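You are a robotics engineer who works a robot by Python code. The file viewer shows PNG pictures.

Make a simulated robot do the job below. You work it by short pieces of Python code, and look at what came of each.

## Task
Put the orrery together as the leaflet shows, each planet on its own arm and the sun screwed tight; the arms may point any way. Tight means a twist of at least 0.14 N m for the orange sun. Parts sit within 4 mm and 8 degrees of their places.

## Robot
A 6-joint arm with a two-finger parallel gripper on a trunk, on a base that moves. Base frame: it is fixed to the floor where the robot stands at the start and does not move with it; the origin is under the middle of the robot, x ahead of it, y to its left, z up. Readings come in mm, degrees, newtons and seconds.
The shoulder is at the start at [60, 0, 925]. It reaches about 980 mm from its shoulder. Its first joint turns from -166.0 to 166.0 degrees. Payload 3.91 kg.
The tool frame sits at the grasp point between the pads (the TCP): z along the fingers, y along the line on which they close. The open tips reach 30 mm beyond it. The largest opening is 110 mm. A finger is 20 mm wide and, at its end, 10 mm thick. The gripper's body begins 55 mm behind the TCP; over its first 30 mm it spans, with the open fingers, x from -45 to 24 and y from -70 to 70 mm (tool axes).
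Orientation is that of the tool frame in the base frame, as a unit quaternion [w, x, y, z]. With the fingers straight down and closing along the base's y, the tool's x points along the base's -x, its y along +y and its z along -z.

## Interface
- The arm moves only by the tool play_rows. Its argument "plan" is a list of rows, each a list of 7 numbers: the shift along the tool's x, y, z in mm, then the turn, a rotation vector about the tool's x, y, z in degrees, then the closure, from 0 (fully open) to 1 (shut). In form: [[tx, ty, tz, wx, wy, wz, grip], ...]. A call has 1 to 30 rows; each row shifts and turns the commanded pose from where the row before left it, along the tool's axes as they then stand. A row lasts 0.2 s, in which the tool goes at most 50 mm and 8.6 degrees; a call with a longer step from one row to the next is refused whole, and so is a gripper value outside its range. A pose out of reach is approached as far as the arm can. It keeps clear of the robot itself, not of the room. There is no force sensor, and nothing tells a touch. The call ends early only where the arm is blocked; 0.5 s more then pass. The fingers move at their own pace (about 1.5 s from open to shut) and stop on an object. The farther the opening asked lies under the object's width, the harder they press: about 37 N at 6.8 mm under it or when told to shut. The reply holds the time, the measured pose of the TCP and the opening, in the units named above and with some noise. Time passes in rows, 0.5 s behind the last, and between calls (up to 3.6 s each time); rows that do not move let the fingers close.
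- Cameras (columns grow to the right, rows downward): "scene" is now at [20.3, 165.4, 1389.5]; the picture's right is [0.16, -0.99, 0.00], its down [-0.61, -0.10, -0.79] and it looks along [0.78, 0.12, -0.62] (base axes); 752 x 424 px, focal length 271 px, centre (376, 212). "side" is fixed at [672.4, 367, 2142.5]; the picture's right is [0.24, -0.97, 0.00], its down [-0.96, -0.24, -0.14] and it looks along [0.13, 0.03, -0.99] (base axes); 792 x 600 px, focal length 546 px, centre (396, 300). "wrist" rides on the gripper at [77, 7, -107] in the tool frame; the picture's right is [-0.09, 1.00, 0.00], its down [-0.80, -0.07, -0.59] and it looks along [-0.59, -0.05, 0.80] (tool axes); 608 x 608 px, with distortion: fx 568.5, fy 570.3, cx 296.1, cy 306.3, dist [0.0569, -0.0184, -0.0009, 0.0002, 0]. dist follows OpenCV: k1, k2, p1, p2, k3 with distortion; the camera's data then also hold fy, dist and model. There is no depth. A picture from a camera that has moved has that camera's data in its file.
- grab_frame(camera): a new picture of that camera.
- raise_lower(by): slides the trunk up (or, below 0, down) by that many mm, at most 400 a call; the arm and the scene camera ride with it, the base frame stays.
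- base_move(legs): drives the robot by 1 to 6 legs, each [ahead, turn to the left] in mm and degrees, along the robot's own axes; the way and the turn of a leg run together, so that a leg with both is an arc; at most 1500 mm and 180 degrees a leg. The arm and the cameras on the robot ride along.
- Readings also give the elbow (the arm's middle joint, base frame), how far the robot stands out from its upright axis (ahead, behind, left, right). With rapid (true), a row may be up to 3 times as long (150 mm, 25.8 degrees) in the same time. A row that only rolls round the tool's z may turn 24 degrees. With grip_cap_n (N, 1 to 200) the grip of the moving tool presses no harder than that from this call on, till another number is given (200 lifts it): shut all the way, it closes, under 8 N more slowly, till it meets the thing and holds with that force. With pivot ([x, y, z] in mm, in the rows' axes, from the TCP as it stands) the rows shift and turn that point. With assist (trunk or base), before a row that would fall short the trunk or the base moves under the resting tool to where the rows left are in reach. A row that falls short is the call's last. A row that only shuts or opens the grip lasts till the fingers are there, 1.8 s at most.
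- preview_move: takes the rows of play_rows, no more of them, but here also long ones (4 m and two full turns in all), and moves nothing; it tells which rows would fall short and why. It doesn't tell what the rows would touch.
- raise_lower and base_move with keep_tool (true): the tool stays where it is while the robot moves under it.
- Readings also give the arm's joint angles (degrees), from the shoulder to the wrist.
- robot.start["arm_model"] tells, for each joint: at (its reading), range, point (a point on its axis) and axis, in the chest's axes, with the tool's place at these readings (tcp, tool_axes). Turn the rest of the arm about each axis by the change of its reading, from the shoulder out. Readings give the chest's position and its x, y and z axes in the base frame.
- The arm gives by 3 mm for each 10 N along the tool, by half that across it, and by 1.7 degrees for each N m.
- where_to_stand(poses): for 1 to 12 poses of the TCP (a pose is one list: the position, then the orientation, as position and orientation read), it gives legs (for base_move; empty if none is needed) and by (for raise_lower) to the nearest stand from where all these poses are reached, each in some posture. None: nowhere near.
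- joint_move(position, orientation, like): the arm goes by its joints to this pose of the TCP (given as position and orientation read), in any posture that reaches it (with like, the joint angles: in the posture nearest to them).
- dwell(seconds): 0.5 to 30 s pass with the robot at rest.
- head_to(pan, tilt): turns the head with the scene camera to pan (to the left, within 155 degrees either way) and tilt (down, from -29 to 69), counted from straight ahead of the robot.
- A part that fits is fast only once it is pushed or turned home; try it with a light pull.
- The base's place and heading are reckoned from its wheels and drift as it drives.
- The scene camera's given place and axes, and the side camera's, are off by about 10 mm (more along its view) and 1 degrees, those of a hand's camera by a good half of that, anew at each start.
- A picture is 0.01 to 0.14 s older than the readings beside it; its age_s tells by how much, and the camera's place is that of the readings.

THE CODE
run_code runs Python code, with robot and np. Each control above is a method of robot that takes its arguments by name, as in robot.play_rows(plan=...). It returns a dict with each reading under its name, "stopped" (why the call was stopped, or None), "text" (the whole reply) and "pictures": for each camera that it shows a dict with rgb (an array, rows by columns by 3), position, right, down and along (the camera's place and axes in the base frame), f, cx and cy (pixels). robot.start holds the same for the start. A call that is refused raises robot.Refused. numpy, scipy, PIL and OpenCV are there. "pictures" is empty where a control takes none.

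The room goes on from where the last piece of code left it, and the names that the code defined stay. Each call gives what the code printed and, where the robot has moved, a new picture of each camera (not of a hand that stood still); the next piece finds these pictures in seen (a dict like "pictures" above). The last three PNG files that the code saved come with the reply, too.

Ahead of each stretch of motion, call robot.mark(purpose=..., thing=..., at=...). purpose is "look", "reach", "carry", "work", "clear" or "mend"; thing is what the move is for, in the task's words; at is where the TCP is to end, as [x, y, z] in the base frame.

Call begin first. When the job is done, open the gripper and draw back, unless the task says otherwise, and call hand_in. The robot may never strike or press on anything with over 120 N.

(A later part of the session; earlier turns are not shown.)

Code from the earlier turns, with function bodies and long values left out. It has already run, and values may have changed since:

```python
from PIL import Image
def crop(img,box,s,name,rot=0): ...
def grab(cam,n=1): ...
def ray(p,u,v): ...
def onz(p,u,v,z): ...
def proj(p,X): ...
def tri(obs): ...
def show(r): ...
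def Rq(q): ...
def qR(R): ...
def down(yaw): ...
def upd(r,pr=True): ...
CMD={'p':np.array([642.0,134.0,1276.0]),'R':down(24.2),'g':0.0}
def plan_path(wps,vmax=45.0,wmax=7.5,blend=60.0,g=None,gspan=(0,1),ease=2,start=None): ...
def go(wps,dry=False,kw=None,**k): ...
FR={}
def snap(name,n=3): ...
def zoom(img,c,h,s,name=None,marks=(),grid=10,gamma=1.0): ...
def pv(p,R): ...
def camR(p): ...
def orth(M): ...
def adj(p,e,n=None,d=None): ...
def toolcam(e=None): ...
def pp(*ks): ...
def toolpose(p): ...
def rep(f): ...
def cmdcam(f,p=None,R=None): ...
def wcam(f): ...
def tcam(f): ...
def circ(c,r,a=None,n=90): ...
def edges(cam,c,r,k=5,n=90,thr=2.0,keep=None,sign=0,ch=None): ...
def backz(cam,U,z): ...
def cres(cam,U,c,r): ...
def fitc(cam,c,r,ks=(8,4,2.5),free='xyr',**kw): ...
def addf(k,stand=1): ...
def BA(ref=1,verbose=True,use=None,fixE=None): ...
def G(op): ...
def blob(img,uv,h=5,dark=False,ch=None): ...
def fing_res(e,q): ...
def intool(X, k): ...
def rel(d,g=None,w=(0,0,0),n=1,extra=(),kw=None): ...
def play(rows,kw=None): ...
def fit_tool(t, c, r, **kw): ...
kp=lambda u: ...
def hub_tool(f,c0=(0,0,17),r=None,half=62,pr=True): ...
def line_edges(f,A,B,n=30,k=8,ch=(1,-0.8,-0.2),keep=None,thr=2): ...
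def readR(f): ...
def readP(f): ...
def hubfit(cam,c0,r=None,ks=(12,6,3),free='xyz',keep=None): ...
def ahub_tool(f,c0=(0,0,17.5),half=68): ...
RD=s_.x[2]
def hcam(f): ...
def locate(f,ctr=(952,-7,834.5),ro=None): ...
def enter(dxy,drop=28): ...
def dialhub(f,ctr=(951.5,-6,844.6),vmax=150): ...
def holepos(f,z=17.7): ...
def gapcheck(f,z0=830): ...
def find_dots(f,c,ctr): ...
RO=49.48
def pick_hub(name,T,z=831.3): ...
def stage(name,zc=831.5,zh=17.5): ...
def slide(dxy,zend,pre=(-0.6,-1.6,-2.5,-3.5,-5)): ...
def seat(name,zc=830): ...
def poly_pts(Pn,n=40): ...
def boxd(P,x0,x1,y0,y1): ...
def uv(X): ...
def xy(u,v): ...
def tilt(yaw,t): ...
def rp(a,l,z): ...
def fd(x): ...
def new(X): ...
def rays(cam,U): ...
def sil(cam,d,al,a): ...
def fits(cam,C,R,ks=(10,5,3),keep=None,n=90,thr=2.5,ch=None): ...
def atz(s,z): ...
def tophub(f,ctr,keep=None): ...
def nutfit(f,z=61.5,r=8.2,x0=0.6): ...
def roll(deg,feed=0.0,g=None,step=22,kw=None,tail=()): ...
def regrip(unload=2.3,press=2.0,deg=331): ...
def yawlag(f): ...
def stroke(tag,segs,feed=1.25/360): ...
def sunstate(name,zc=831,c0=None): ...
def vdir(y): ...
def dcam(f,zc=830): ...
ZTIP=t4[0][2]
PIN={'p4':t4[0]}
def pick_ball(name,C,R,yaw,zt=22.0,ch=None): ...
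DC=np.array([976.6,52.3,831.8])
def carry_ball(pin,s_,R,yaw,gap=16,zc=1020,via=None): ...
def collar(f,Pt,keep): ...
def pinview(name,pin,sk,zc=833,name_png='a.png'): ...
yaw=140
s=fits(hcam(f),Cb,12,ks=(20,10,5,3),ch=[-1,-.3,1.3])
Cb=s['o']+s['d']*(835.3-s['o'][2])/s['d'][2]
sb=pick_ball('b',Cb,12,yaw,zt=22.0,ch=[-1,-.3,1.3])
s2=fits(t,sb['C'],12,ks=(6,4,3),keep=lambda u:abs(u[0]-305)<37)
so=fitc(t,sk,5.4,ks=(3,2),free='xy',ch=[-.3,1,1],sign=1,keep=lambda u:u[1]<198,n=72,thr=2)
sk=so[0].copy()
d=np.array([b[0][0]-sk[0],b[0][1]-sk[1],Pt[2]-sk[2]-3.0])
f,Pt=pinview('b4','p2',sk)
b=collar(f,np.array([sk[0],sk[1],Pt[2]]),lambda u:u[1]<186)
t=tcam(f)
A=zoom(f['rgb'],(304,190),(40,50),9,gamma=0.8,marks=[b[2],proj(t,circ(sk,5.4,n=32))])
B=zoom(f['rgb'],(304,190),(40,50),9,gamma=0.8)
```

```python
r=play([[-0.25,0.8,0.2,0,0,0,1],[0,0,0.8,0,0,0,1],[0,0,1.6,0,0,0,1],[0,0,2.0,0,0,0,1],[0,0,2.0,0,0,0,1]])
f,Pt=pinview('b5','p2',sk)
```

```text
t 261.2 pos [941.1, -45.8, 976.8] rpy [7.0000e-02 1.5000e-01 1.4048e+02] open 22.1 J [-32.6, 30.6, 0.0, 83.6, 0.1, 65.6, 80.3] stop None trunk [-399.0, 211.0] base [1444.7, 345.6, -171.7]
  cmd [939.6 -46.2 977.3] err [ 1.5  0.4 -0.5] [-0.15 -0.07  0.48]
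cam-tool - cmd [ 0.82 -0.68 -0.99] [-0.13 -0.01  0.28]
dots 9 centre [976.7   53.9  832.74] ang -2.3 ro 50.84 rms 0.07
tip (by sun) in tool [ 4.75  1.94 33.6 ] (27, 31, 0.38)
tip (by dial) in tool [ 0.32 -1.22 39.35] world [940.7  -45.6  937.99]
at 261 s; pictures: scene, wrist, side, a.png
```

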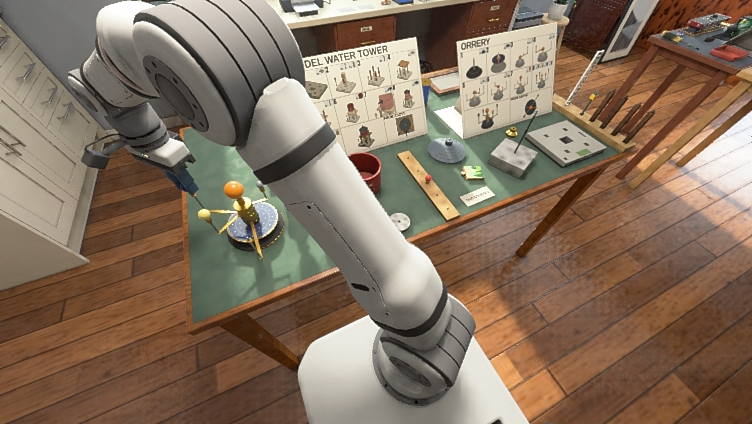

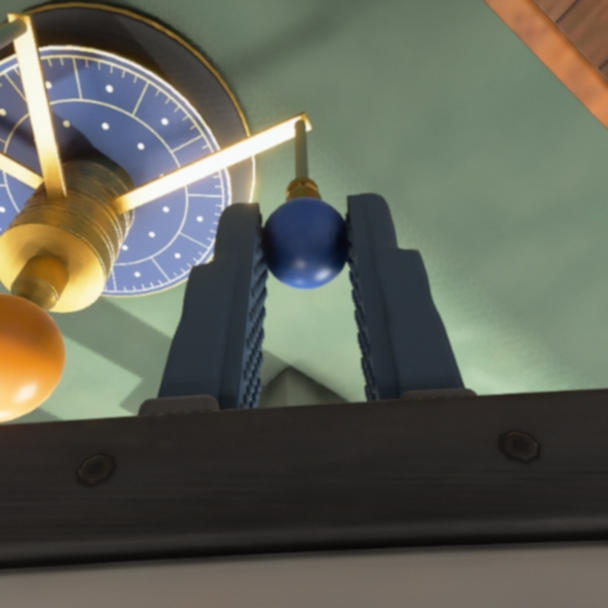

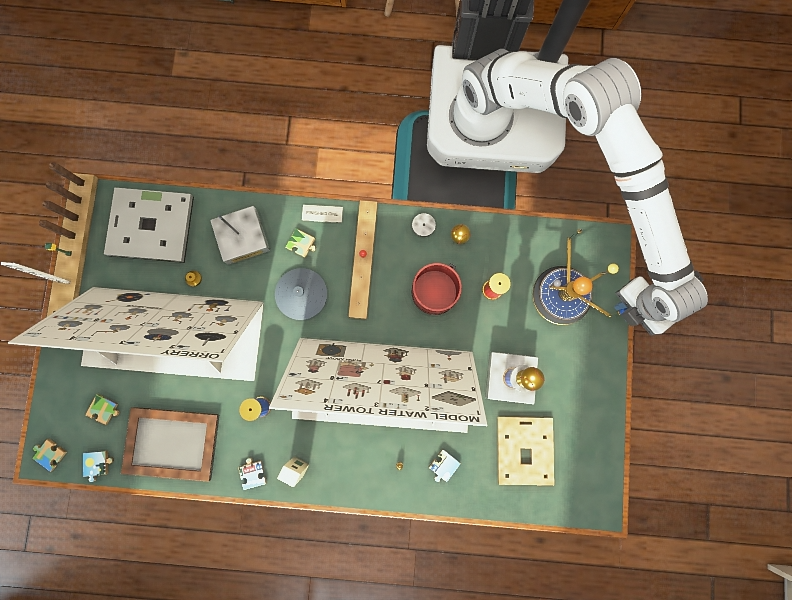

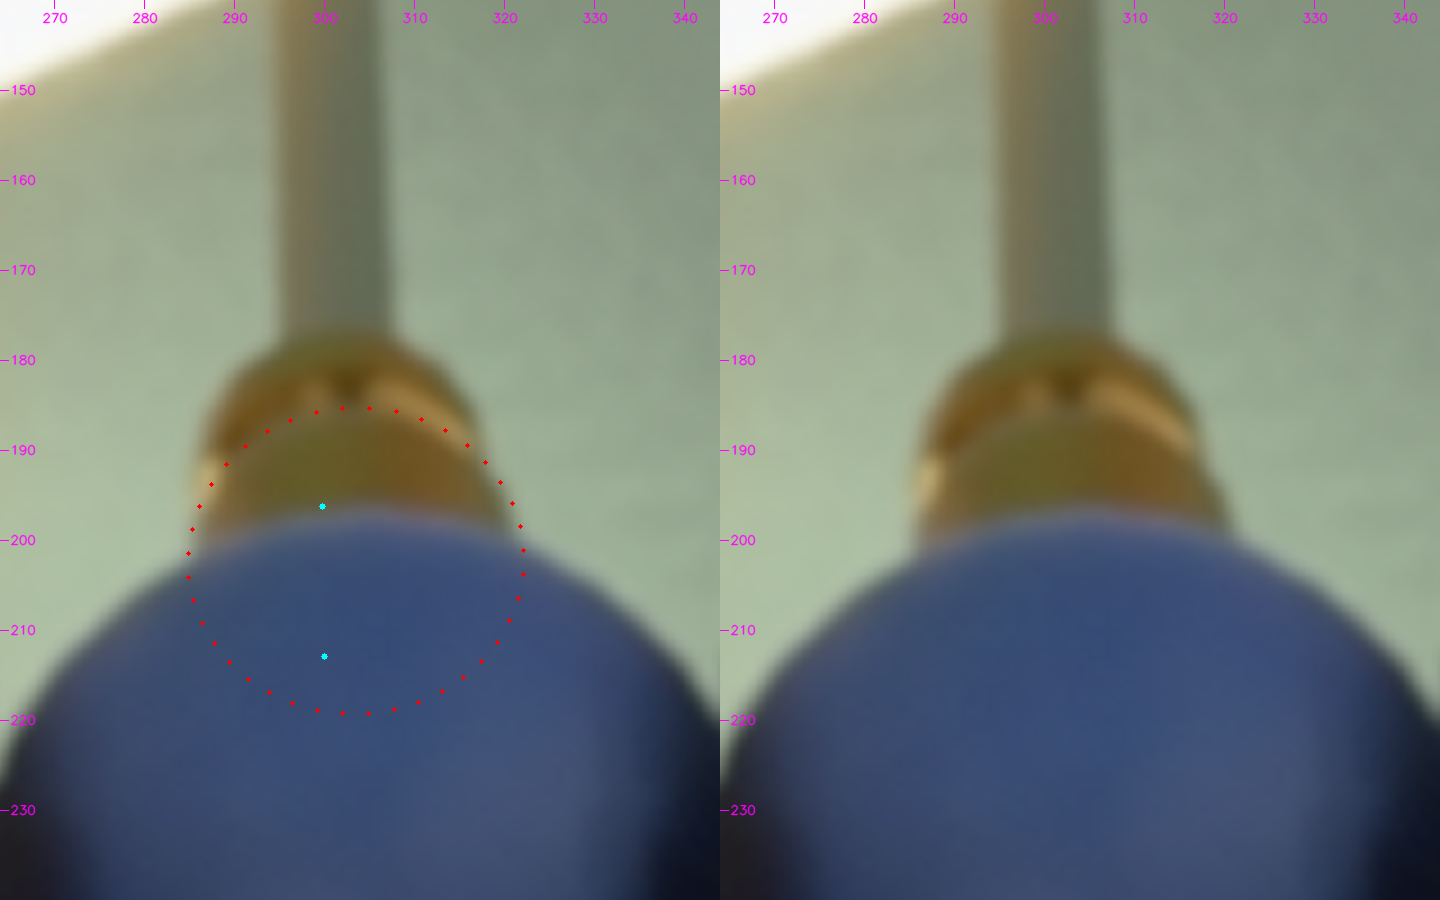

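```python
robot.mark(purpose='work',thing='blue planet',at=[939.8,-46.0,971.6])
r=rel([0.1,-0.3,5.7],n=3)
f,Pt=pinview('b6','p2',sk)
```

```text
t 262.1 pos [940.3, -45.9, 970.0] rpy [ 2.5000e-01 -3.0000e-02  1.4038e+02] open 22.1 J [-32.6, 30.9, 0.0, 84.1, 0.2, 64.7, 80.3] stop None trunk [-399.0, 211.0] base [1444.7, 345.6, -171.7]
  cmd [939.9 -46.1 971.6] err [ 0.4  0.2 -1.6] [-0.18  0.19  0.38]
cam-tool - cmd [ 1.06 -2.1  -1.52] [-0.31  0.13  0.3 ]
dots 9 centre [977.01  54.41 832.58] ang -2.4 ro 50.84 rms 0.05
tip (by sun) in tool [ 4.83  1.51 28.21] (25, 26, 0.37)
tip (by dial) in tool [ 0.19 -1.62 33.8 ] world [941.01 -45.09 937.84]
at 262 s; pictures: scene, wrist, side, a.png
```

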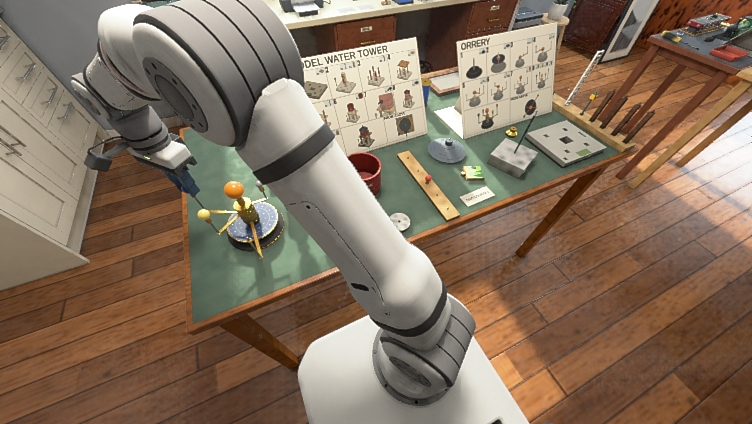

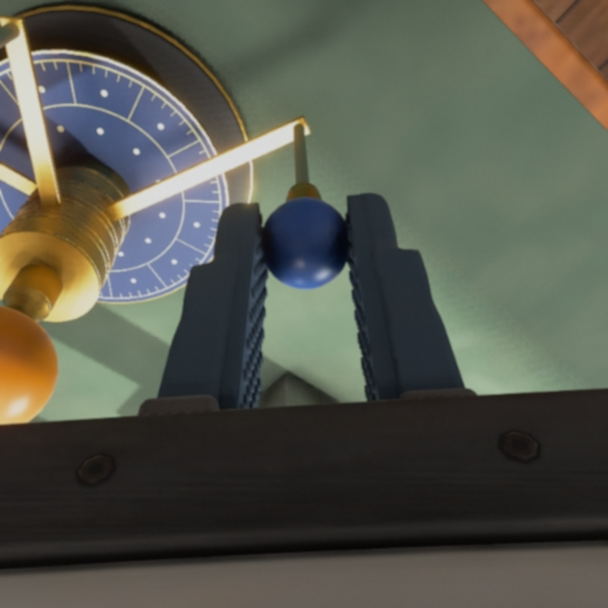

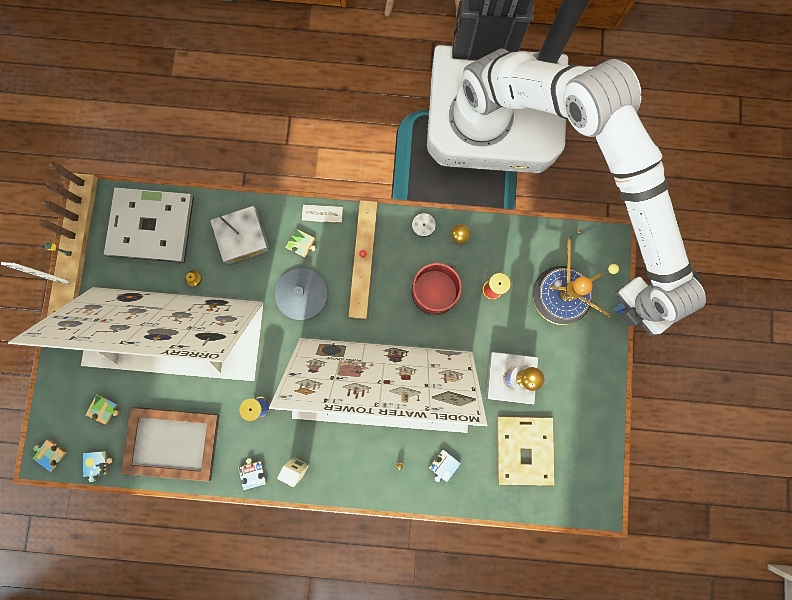

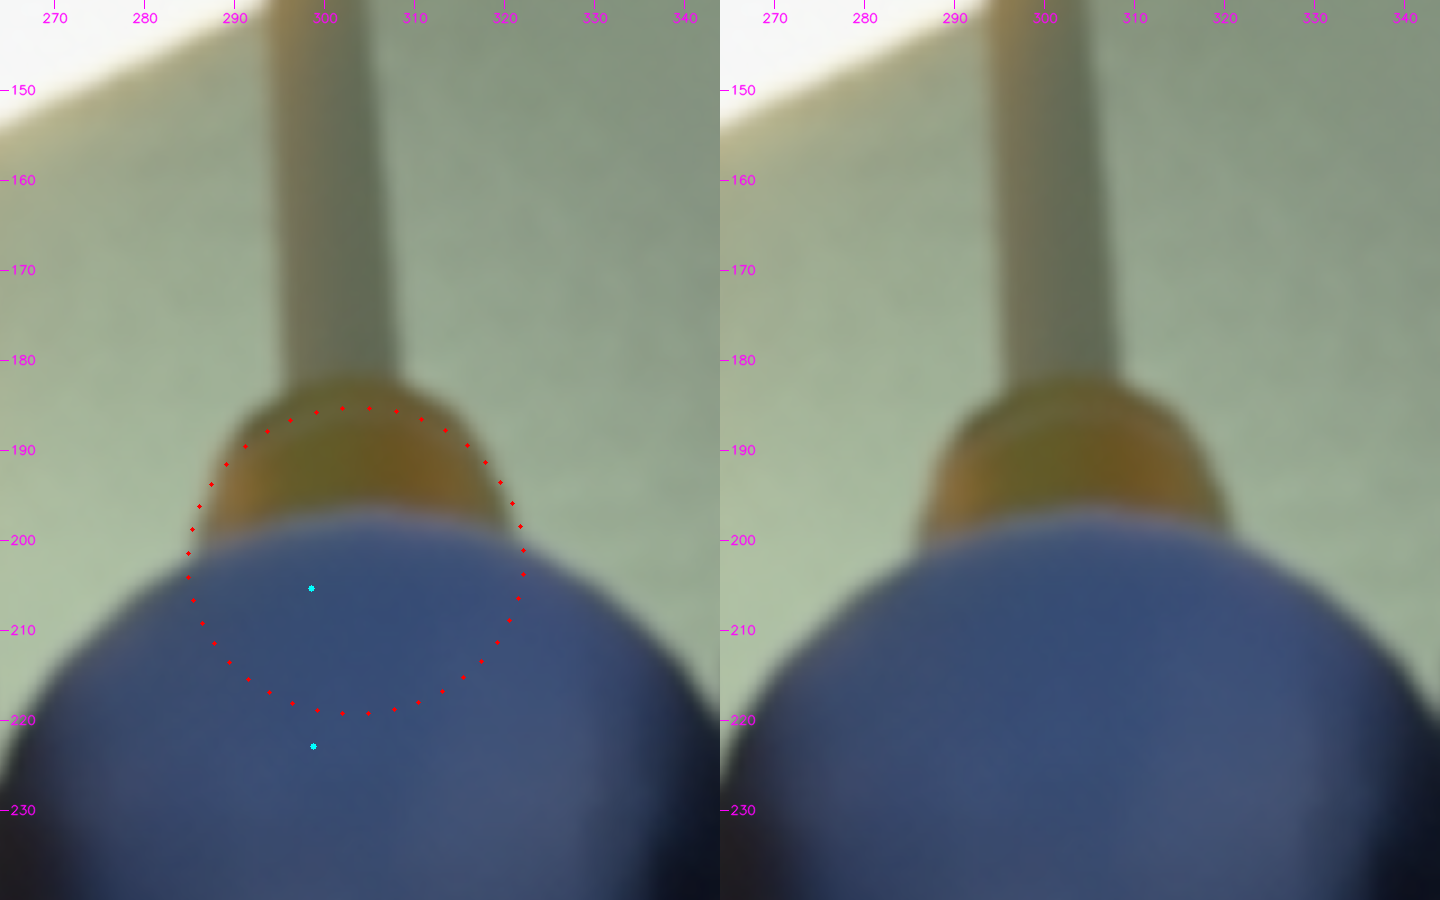

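```python
robot.mark(purpose='clear',thing='blue planet',at=[939.9,-46.1,1026])
r=play([[0,0,-1.5,0,0,0,1.0],[0,0,0,0,0,0,G(42)]])
f=snap('b7',4)
zoom(f['rgb'],(304,210),(60,80),6,'b.png',gamma=0.8)
yaw=140
Cr=np.array([968.8,550.5,834.5])
pre=Cr+[0,0,64]-30*vdir(yaw)
robot.mark(purpose='reach',thing='red planet',at=[float(x) for x in (Cr+[0,0,22]).round(1)])
p=CMD['p'].copy()
wp=[([p[0],p[1],1028],None),([pre[0]-8,pre[1]-115,990],down(yaw)),(pre,down(yaw))]
r=go(wp,blend=[28,80],vmax=42,wmax=7.5)
f=snap('r0',4);rep(f)
s=fits(hcam(f),Cr,9.5,ks=(20,10,5,3),ch=[1,-1.4,0]);print(s['C'].round(2),s['q'])
s_=fits(hcam(f),s['C'],9.5,ks=(5,3));print(s_['C'].round(2),s_['q'])
zoom(f['rgb'],proj(hcam(f),Cr)[0],(80,80),5,'a.png',marks=[s['U']])
```

```text
t 263.0 pos [941.1, -47.2, 972.5] rpy [ 2.5000e-01 -3.0000e-02  1.4038e+02] open 41.8 J [-32.6, 30.9, 0.0, 84.0, 0.2, 64.8, 80.3] stop None trunk [-399.0, 211.0] base [1444.7, 345.6, -171.7]
  cmd [939.9 -46.1 973.1] err [ 1.2 -1.1 -0.6] [-0.18  0.19  0.38]
t 267.1 pos [992.9, 530.0, 899.2] rpy [2.2000e-01 8.0000e-02 1.4038e+02] open 41.8 J [34.0, 17.3, 0.0, 118.7, 0.5, 44.0, 13.3] stop None trunk [-399.0, 211.0] base [1444.8, 345.6, -171.7]
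  rows 18 cmd [991.8 531.2 898.5] err [ 1.1 -1.2  0.7] [-0.22  0.08  0.38]
cam-tool - cmd [ 0.14 -3.39  2.06] [-0.3   0.15  0.31]
[964.43 555.76 825.95] (90, 90, 0.15)
[964.71 555.54 826.67] (82, 90, 0.38)
at 267 s; pictures: scene, wrist, side, b.png, a.png
```

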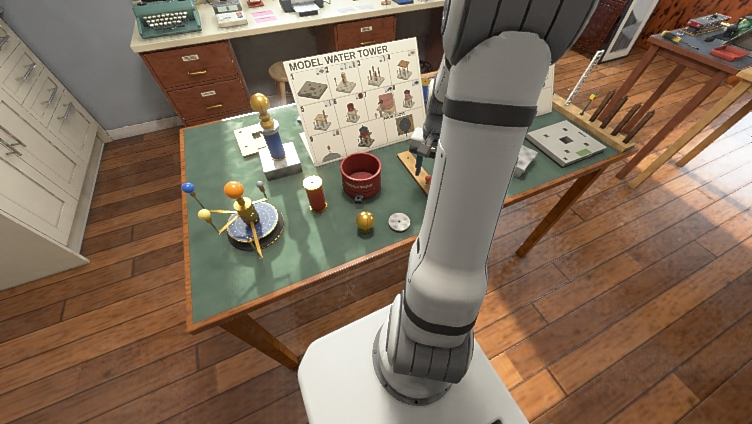

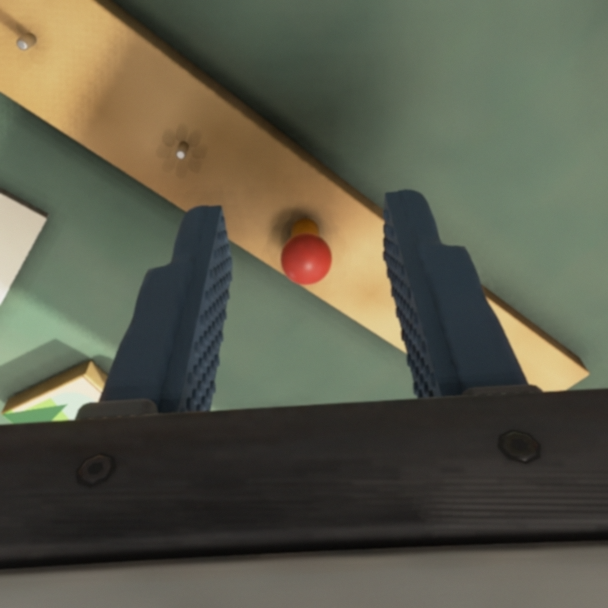

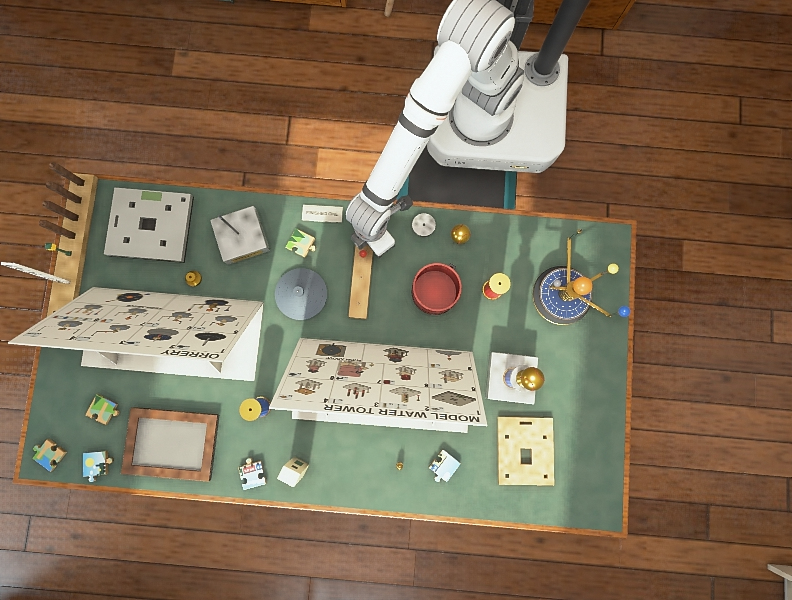

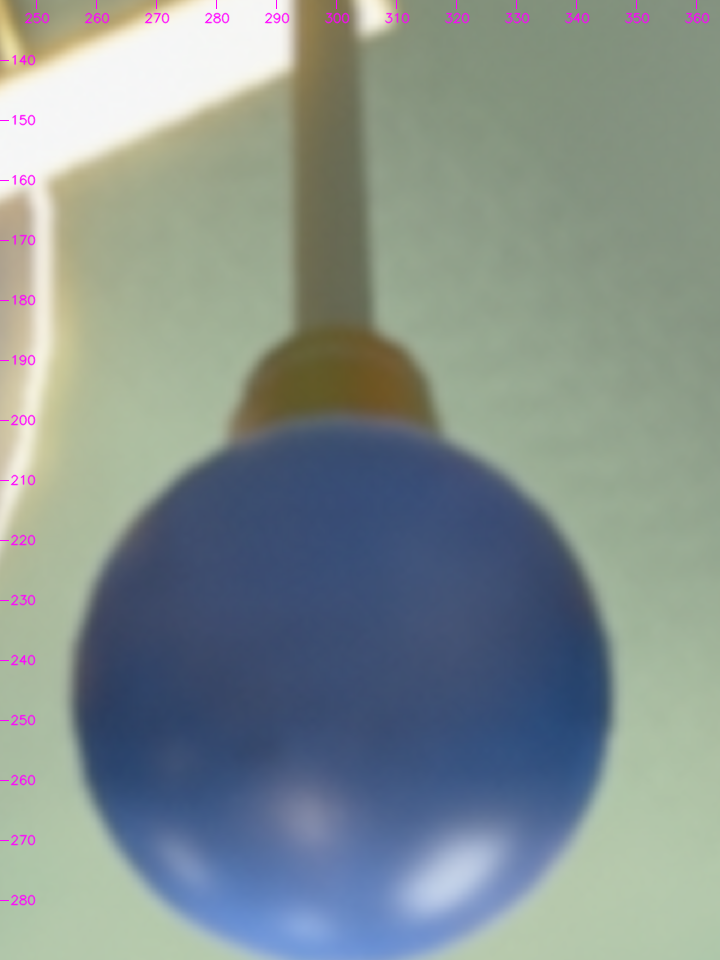

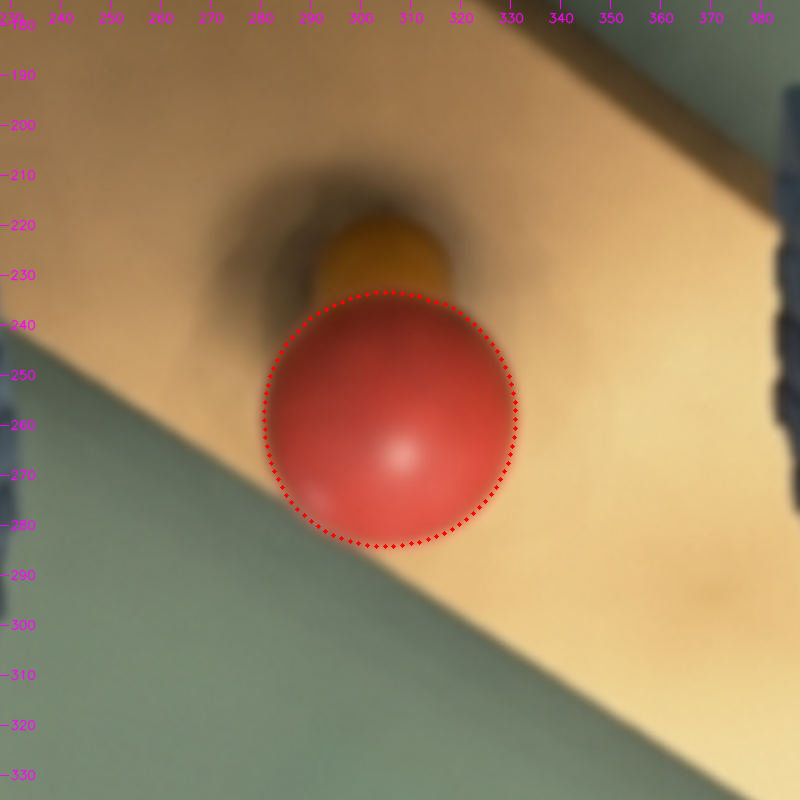

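```python
Cr=s['o']+s['d']*(832.5-s['o'][2])/s['d'][2];print(Cr.round(2), np.linalg.norm(Cr-s['o'])*np.sin(s['al']))
robot.mark(purpose='reach',thing='red planet',at=[float(x) for x in (Cr+[0,0,22]).round(1)])
sr=pick_ball('r',Cr,9.1,yaw,zt=22.0,ch=[1,-1.4,0])
```

```text
[967.54 552.95 832.5 ] 9.156433298882247
t 268.5 pos [967.1, 549.9, 854.3] rpy [2.2000e-01 8.0000e-02 1.4038e+02] open 41.8 J [35.0, 25.5, 0.0, 114.9, 0.5, 39.7, 12.4] stop None trunk [-399.0, 211.0] base [1444.8, 345.6, -171.7]
  rows 5 cmd [967.5 553.  854.5] err [-0.4 -3.1 -0.2] [-0.22  0.08  0.38]
ball in tool [ 1.09 -1.03 19.07] (88, 90, 0.36)
t 269.4 pos [968.0, 551.7, 854.4] rpy [ 2.5000e-01 -3.0000e-02  1.4038e+02] open 16.9 J [35.1, 25.4, 0.0, 115.0, 0.5, 39.7, 12.2] stop None trunk [-399.0, 211.0] base [1444.7, 345.6, -171.7]
  cmd [969.  553.  854.5] err [-1.  -1.3 -0.1] [-0.18  0.19  0.38]
held [ 0.82  0.03 19.27] (57, 57, 0.22)
at 269 s; pictures: scene, wrist, side, a.png
```

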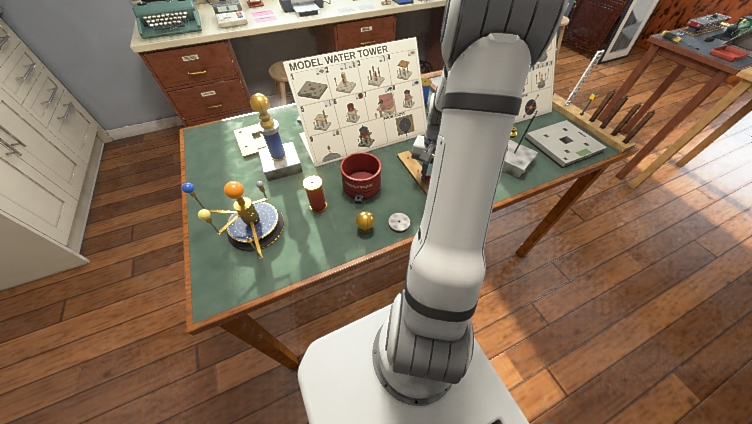

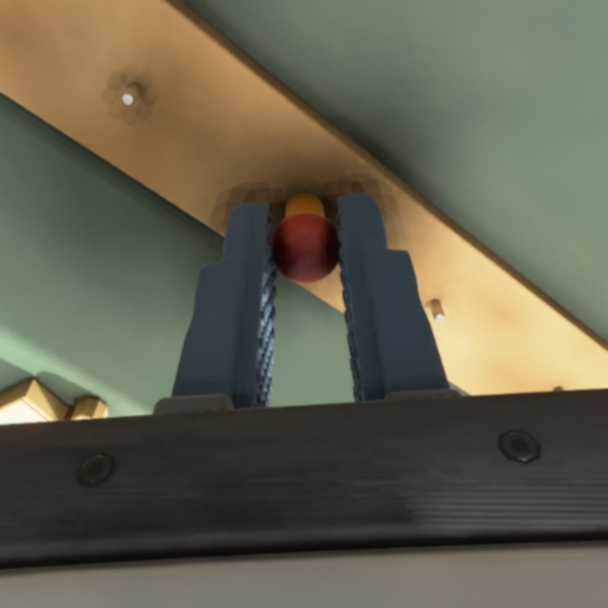

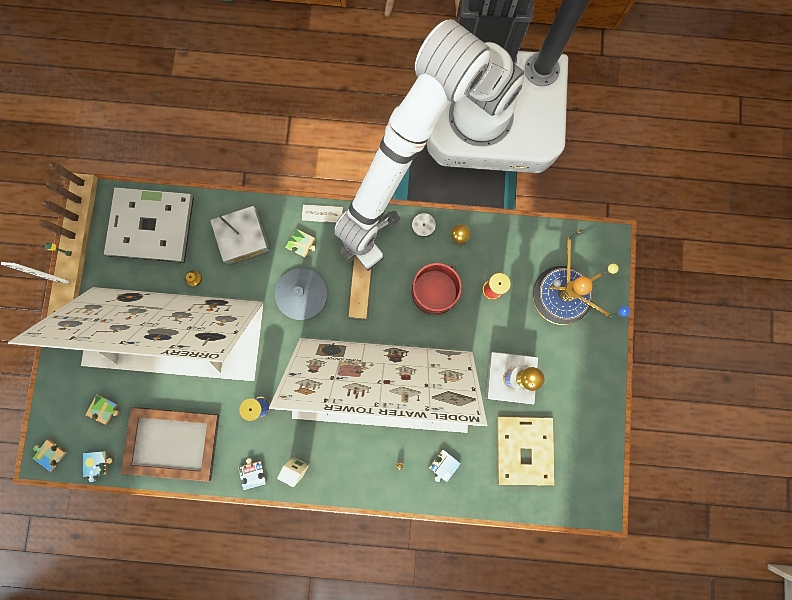

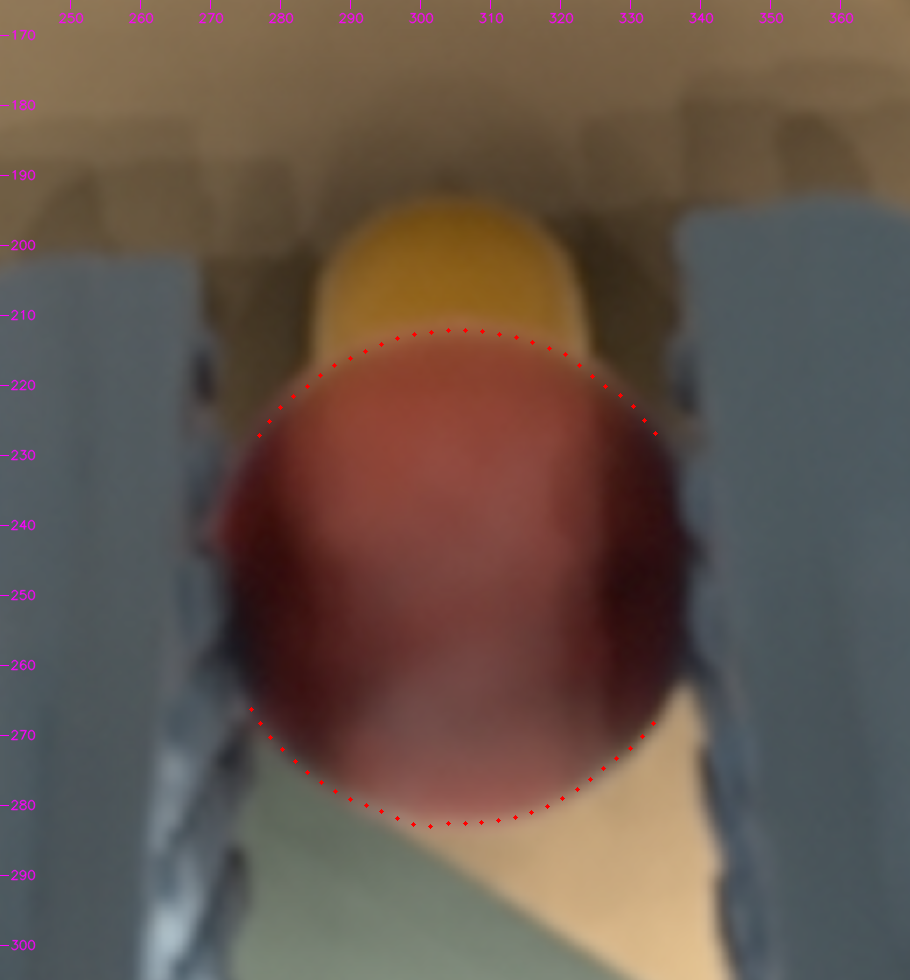

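```python
f=FR['r2'];t=tcam(f)
A=zoom(f['rgb'],(130,95),(20,20),12);B=zoom(f['rgb'],(437,310),(20,20),12)
Image.fromarray(np.hstack([A,B])).save('a.png')
def blob(f,c,h=7):
    im=f['f32'][int(c[1])-h:int(c[1])+h+1,int(c[0])-h:int(c[0])+h+1]
    w=im[...,2]-0.5*im[...,0];w=np.clip(w-(np.median(w)+0.55*(w.max()-np.median(w))),0,None)
    vv,uu=np.mgrid[-h:h+1,-h:h+1];return np.array([int(c[0])+(w*uu).sum()/w.sum(),int(c[1])+(w*vv).sum()/w.sum()])
u1=blob(f,(127,99));u2=blob(f,(439,317));print(u1,u2)
for z in (30,32,34,36,38):
    P1=onz(t,*u1,z);P2=onz(t,*u2,z);print(z,np.linalg.norm(P1-P2).round(2),((P1+P2)/2).round(2))
for R_ in (9.1,9.25,9.5): print(R_,(sr['o']+sr['d']*R_/np.sin(sr['al'])).round(2))
```

```text
[127.27149758  98.74889397] [439.25362991 317.19735096]
30 107.4 [ 2.13 -0.06 30.  ]
32 108.95 [ 1.02 -0.12 32.  ]
34 110.5 [-0.1  -0.18 34.  ]
36 112.06 [-1.21 -0.24 36.  ]
38 113.61 [-2.33 -0.3  38.  ]
9.1 [ 0.82  0.03 19.27]
9.25 [-0.48 -0.04 21.38]
9.5 [-2.63 -0.15 24.88]
at 269 s; pictures: a.png
```

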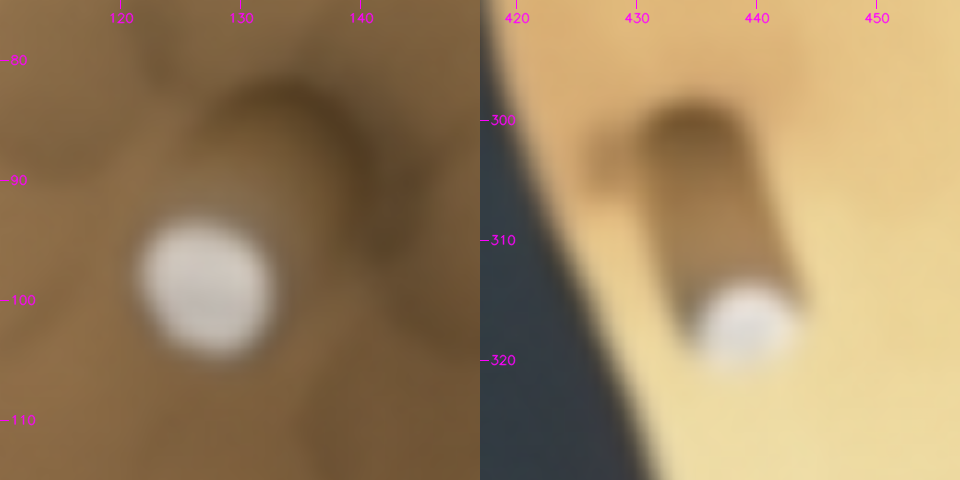

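```python
sr['C']=np.array([0.0,0.0,20.7])
robot.mark(purpose='carry',thing='red planet',at=[1105.9,73.5,968])
r=carry_ball('p1',sr,9.2,yaw,gap=14,zc=1017)
sk=np.array([0,0,41.2])
f,Pt=pinview('r3','p1',sk)
t=tcam(f)
```

```text
t 273.5 pos [1106.5, 71.3, 992.4] rpy [ 2.5000e-01 -3.0000e-02  1.4038e+02] open 16.9 J [-35.3, 3.1, 0.0, 120.8, 0.2, 55.9, 82.9] stop None trunk [-399.0, 211.0] base [1444.8, 345.6, -171.7]
  rows 18 cmd [1105.9   73.5  992.3] err [ 0.6 -2.2  0.1] [-0.18  0.19  0.38]
cam-tool - cmd [ 0.87 -2.52 -0.61] [-0.24  0.09  0.27]
no dial
tip (by sun) in tool [-6.29  0.62 59.16] (29, 29, 0.38)
tip (by dial) in tool [-3.00e-02 -2.40e-01  5.52e+01] world [1105.91   73.5   937.06]
at 273 s; pictures: scene, wrist, side, a.png
```

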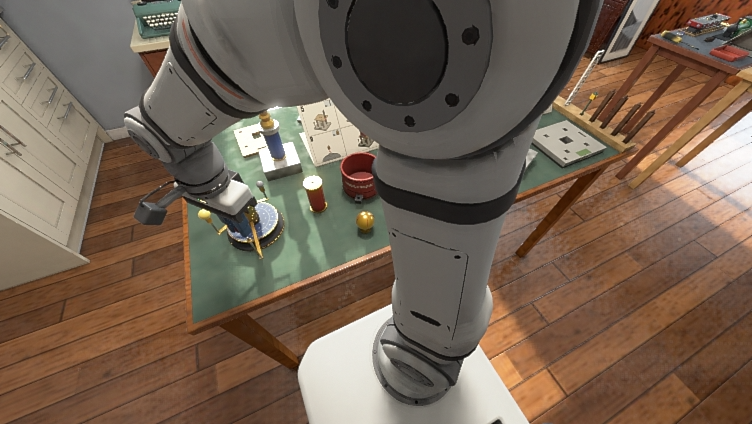

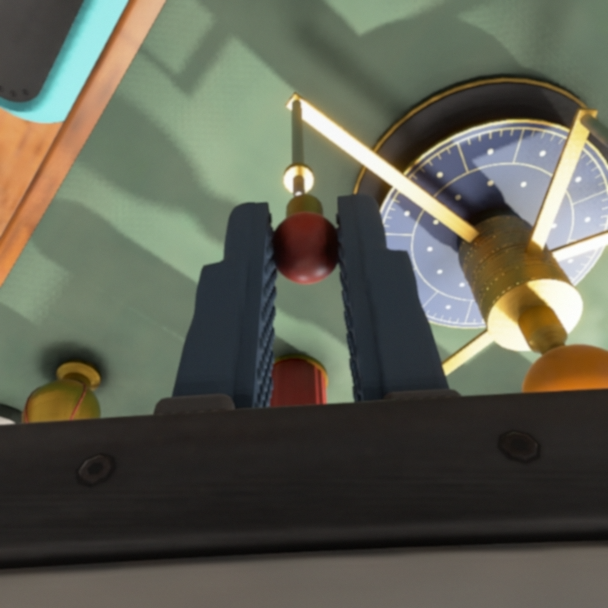

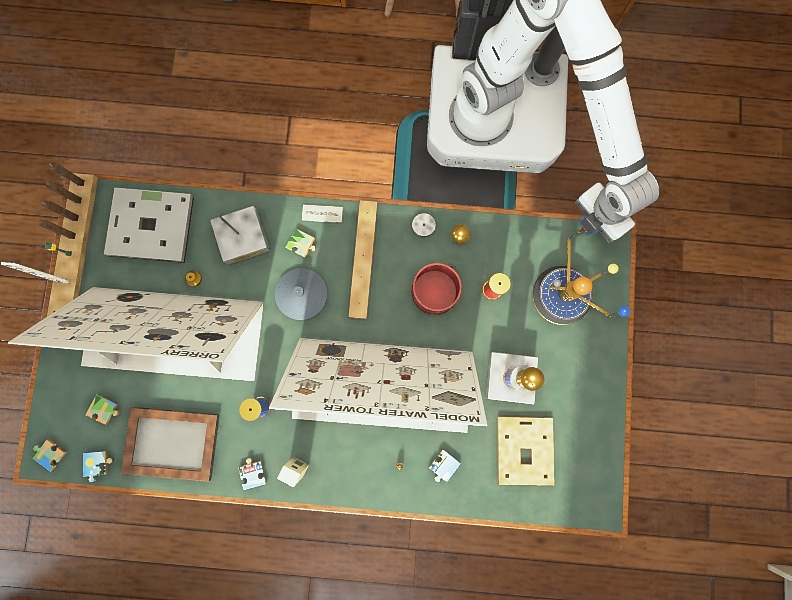

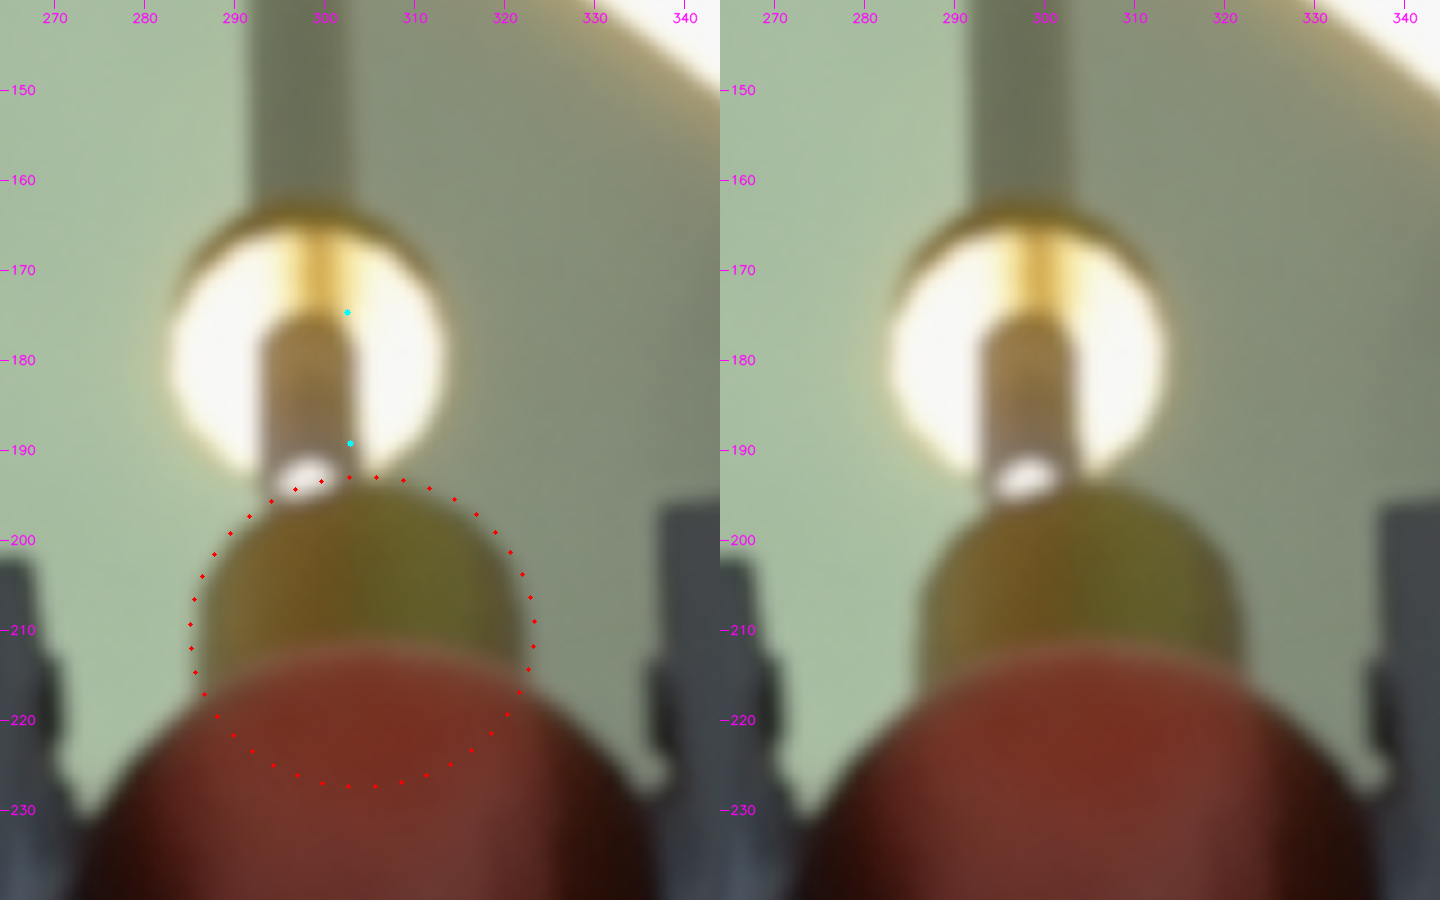

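```python
best=None
for dx in(-3,0,3):
  for dy in(0,3,6):
    try:
        x,U,c=locate(f,(DC[0]+dx,DC[1]+dy,832),ro=RO)
        if best is None or len(U)>len(best[1]): best=(x,U,c)
    except Exception as e: print(dx,dy,'fail',repr(e)[:60])
```

```text
-3 0 fail IndexError('only integers, slices (`:`), ellipsis (`...`), n
-3 3 fail IndexError('only integers, slices (`:`), ellipsis (`...`), n
-3 6 fail IndexError('only integers, slices (`:`), ellipsis (`...`), n
0 0 fail IndexError('only integers, slices (`:`), ellipsis (`...`), n
0 3 fail IndexError('only integers, slices (`:`), ellipsis (`...`), n
0 6 fail IndexError('only integers, slices (`:`), ellipsis (`...`), n
3 0 fail IndexError('only integers, slices (`:`), ellipsis (`...`), n
3 3 fail IndexError('only integers, slices (`:`), ellipsis (`...`), n
3 6 fail IndexError('only integers, slices (`:`), ellipsis (`...`), n
at 273 s; pictures: none, as the robot has not moved
```

```python
print(RD,RO)
zoom(f['rgb'],(495,225),(115,115),5,'a.png',grid=20)
```

```text
32.589067273954385 49.48
at 273 s; pictures: a.png
```

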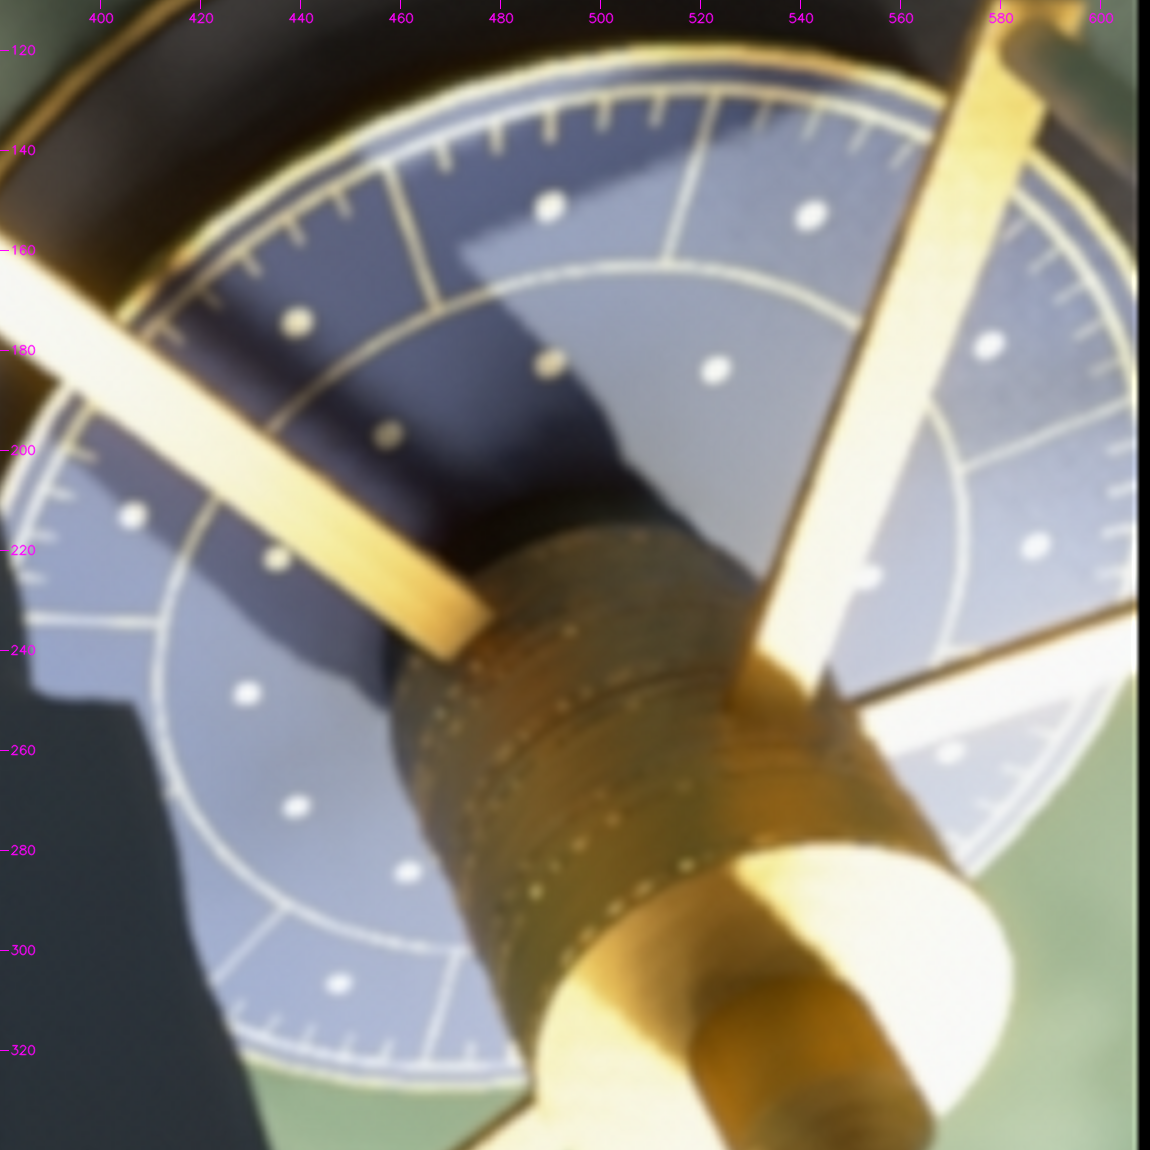

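```python
def blob(img,c,h=7):
    u,v=int(c[0]),int(c[1]);im=img[v-h:v+h+1,u-h:u+h+1]
    vv,uu=np.mgrid[-h:h+1,-h:h+1];m=(uu**2+vv**2)<=h*h
    w=im[...,0].astype(float);bg=np.median(w[m&((uu**2+vv**2)>(h-2)**2)]);w=np.clip(w-(bg+0.4*(w[m].max()-bg)),0,None)*m
    return np.array([u+(w*uu).sum()/w.sum(),v+(w*vv).sum()/w.sum()])
x,U,c=locate(FR['b3'],(DC[0],DC[1]+1,832),ro=RO)
f=FR['r3'];t=tcam(f)
x,U,c=locate(f,(DC[0],DC[1]+2,832),ro=RO)
P=x[:3]+[PIN['p1'][0],PIN['p1'][1],ZTIP];Pt=readR(f).inv().apply(P-f['cp']);print('tip',Pt.round(2))
c0=onz(t,298,180,Pt[2]+10.56);print(c0)
b=collar(f,c0-[0,0,10.56],lambda u:not(abs(u[0]-298.3)<7 and u[1]>183))
cw=f['cp']+readR(f).apply(b[0])-x[:3];print('collar from dial centre',cw.round(2),np.linalg.norm(cw[:2]))
so=fitc(t,sk,5.4,ks=(3,2),free='xy',ch=[-.3,1,1],sign=1,keep=lambda u:u[1]<208,n=72,thr=2);print('socket',so[0].round(2),so[3])
for nm,skk,vm in(('r3',sk,210),('b3',[0,-.15,46.2],199),('y3',[-.9,.1,46.1],203),('g3',[-.8,0,42.8],210)):
    try:
        q=fitc(tcam(FR[nm]),skk,5.4,ks=(3,2),free='xyr',ch=[-.3,1,1],sign=1,keep=lambda u:u[1]<vm,n=72,thr=2);print(nm,q[0].round(2),round(q[1],2),q[3])
    except Exception as e: print(nm,e)
s2=fits(t,sr['C'],9.2,ks=(6,4,3),keep=lambda u:abs(u[0]-305)<29);print('ball',s2['C'].round(2),s2['q'])
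```

```text
dots 10 centre [976.82  53.98 829.41] ang -2.3 ro 50.84 rms 0.09
dots 6 centre [975.88  55.55 831.67] ang -2.3 ro 50.84 rms 0.13
tip [-2.66 -2.28 55.32]
[-1.80554602 -1.86530051 65.878315  ]
collar in tool [-1.82 -1.81 65.86] (61, 61, 0.14)
collar from dial centre [129.63  20.27  94.72] 131.204709550487
socket [-0.08 -0.05 41.2 ] (30, 33, 0.15)
r3 [ 1.00e-02 -4.00e-02  4.12e+01] 5.33 (32, 35, 0.15)
b3 [-0.06 -0.15 46.2 ] 5.44 (31, 31, 0.07)
y3 [-0.64  0.18 46.1 ] 5.16 (33, 33, 0.11)
g3 [-0.89 -0.08 42.8 ] 5.3 (33, 35, 0.24)
ball [ 1.08  0.11 18.76] (44, 55, 0.41)
at 273 s; pictures: none, as the robot has not moved
```

```python
PIN['p1']=np.array([cw[0],cw[1],ZTIP])
sk=np.array([-0.05,-0.05,41.2])
d=np.array([b[0][0]-sk[0],b[0][1]-sk[1],Pt[2]-sk[2]-3.6]);print(d)
r=rel(d,n=2)
f,Pt=pinview('r4','p1',sk)
b=collar(f,np.array([sk[0],sk[1],Pt[2]]),lambda u:u[1]<193)
t=tcam(f)
A=zoom(f['rgb'],(304,190),(40,50),9,gamma=0.8,marks=[b[2],proj(t,circ(sk,5.4,n=32))]);B=zoom(f['rgb'],(304,190),(40,50),9,gamma=0.8)
Image.fromarray(np.hstack([A,B])).save('a.png')
```

```text
[-1.77118979 -1.76493236 10.518315  ]
t 274.3 pos [1104.9, 74.7, 981.0] rpy [ 2.5000e-01 -3.0000e-02  1.4038e+02] open 16.9 J [-35.0, 3.6, 0.0, 122.1, 0.2, 54.0, 82.5] stop None trunk [-399.0, 211.0] base [1444.7, 345.6, -171.7]
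  cmd [1105.7   76.   981.7] err [-0.8 -1.3 -0.7] [-0.18  0.19  0.38]
cam-tool - cmd [ 1.48 -2.93 -0.39] [-0.34  0.19  0.4 ]
dots 7 centre [975.42  54.51 832.23] ang -2.3 ro 50.84 rms 0.1
tip (by sun) in tool [-20.    13.51  64.79] (18, 20, 0.32)
tip (by dial) in tool [ 0.27  1.1  44.26] world [1105.05   74.77  937.49]
collar in tool [ 0.19  0.91 54.8 ] (43, 43, 0.25)
at 274 s; pictures: scene, wrist, side, a.png
```

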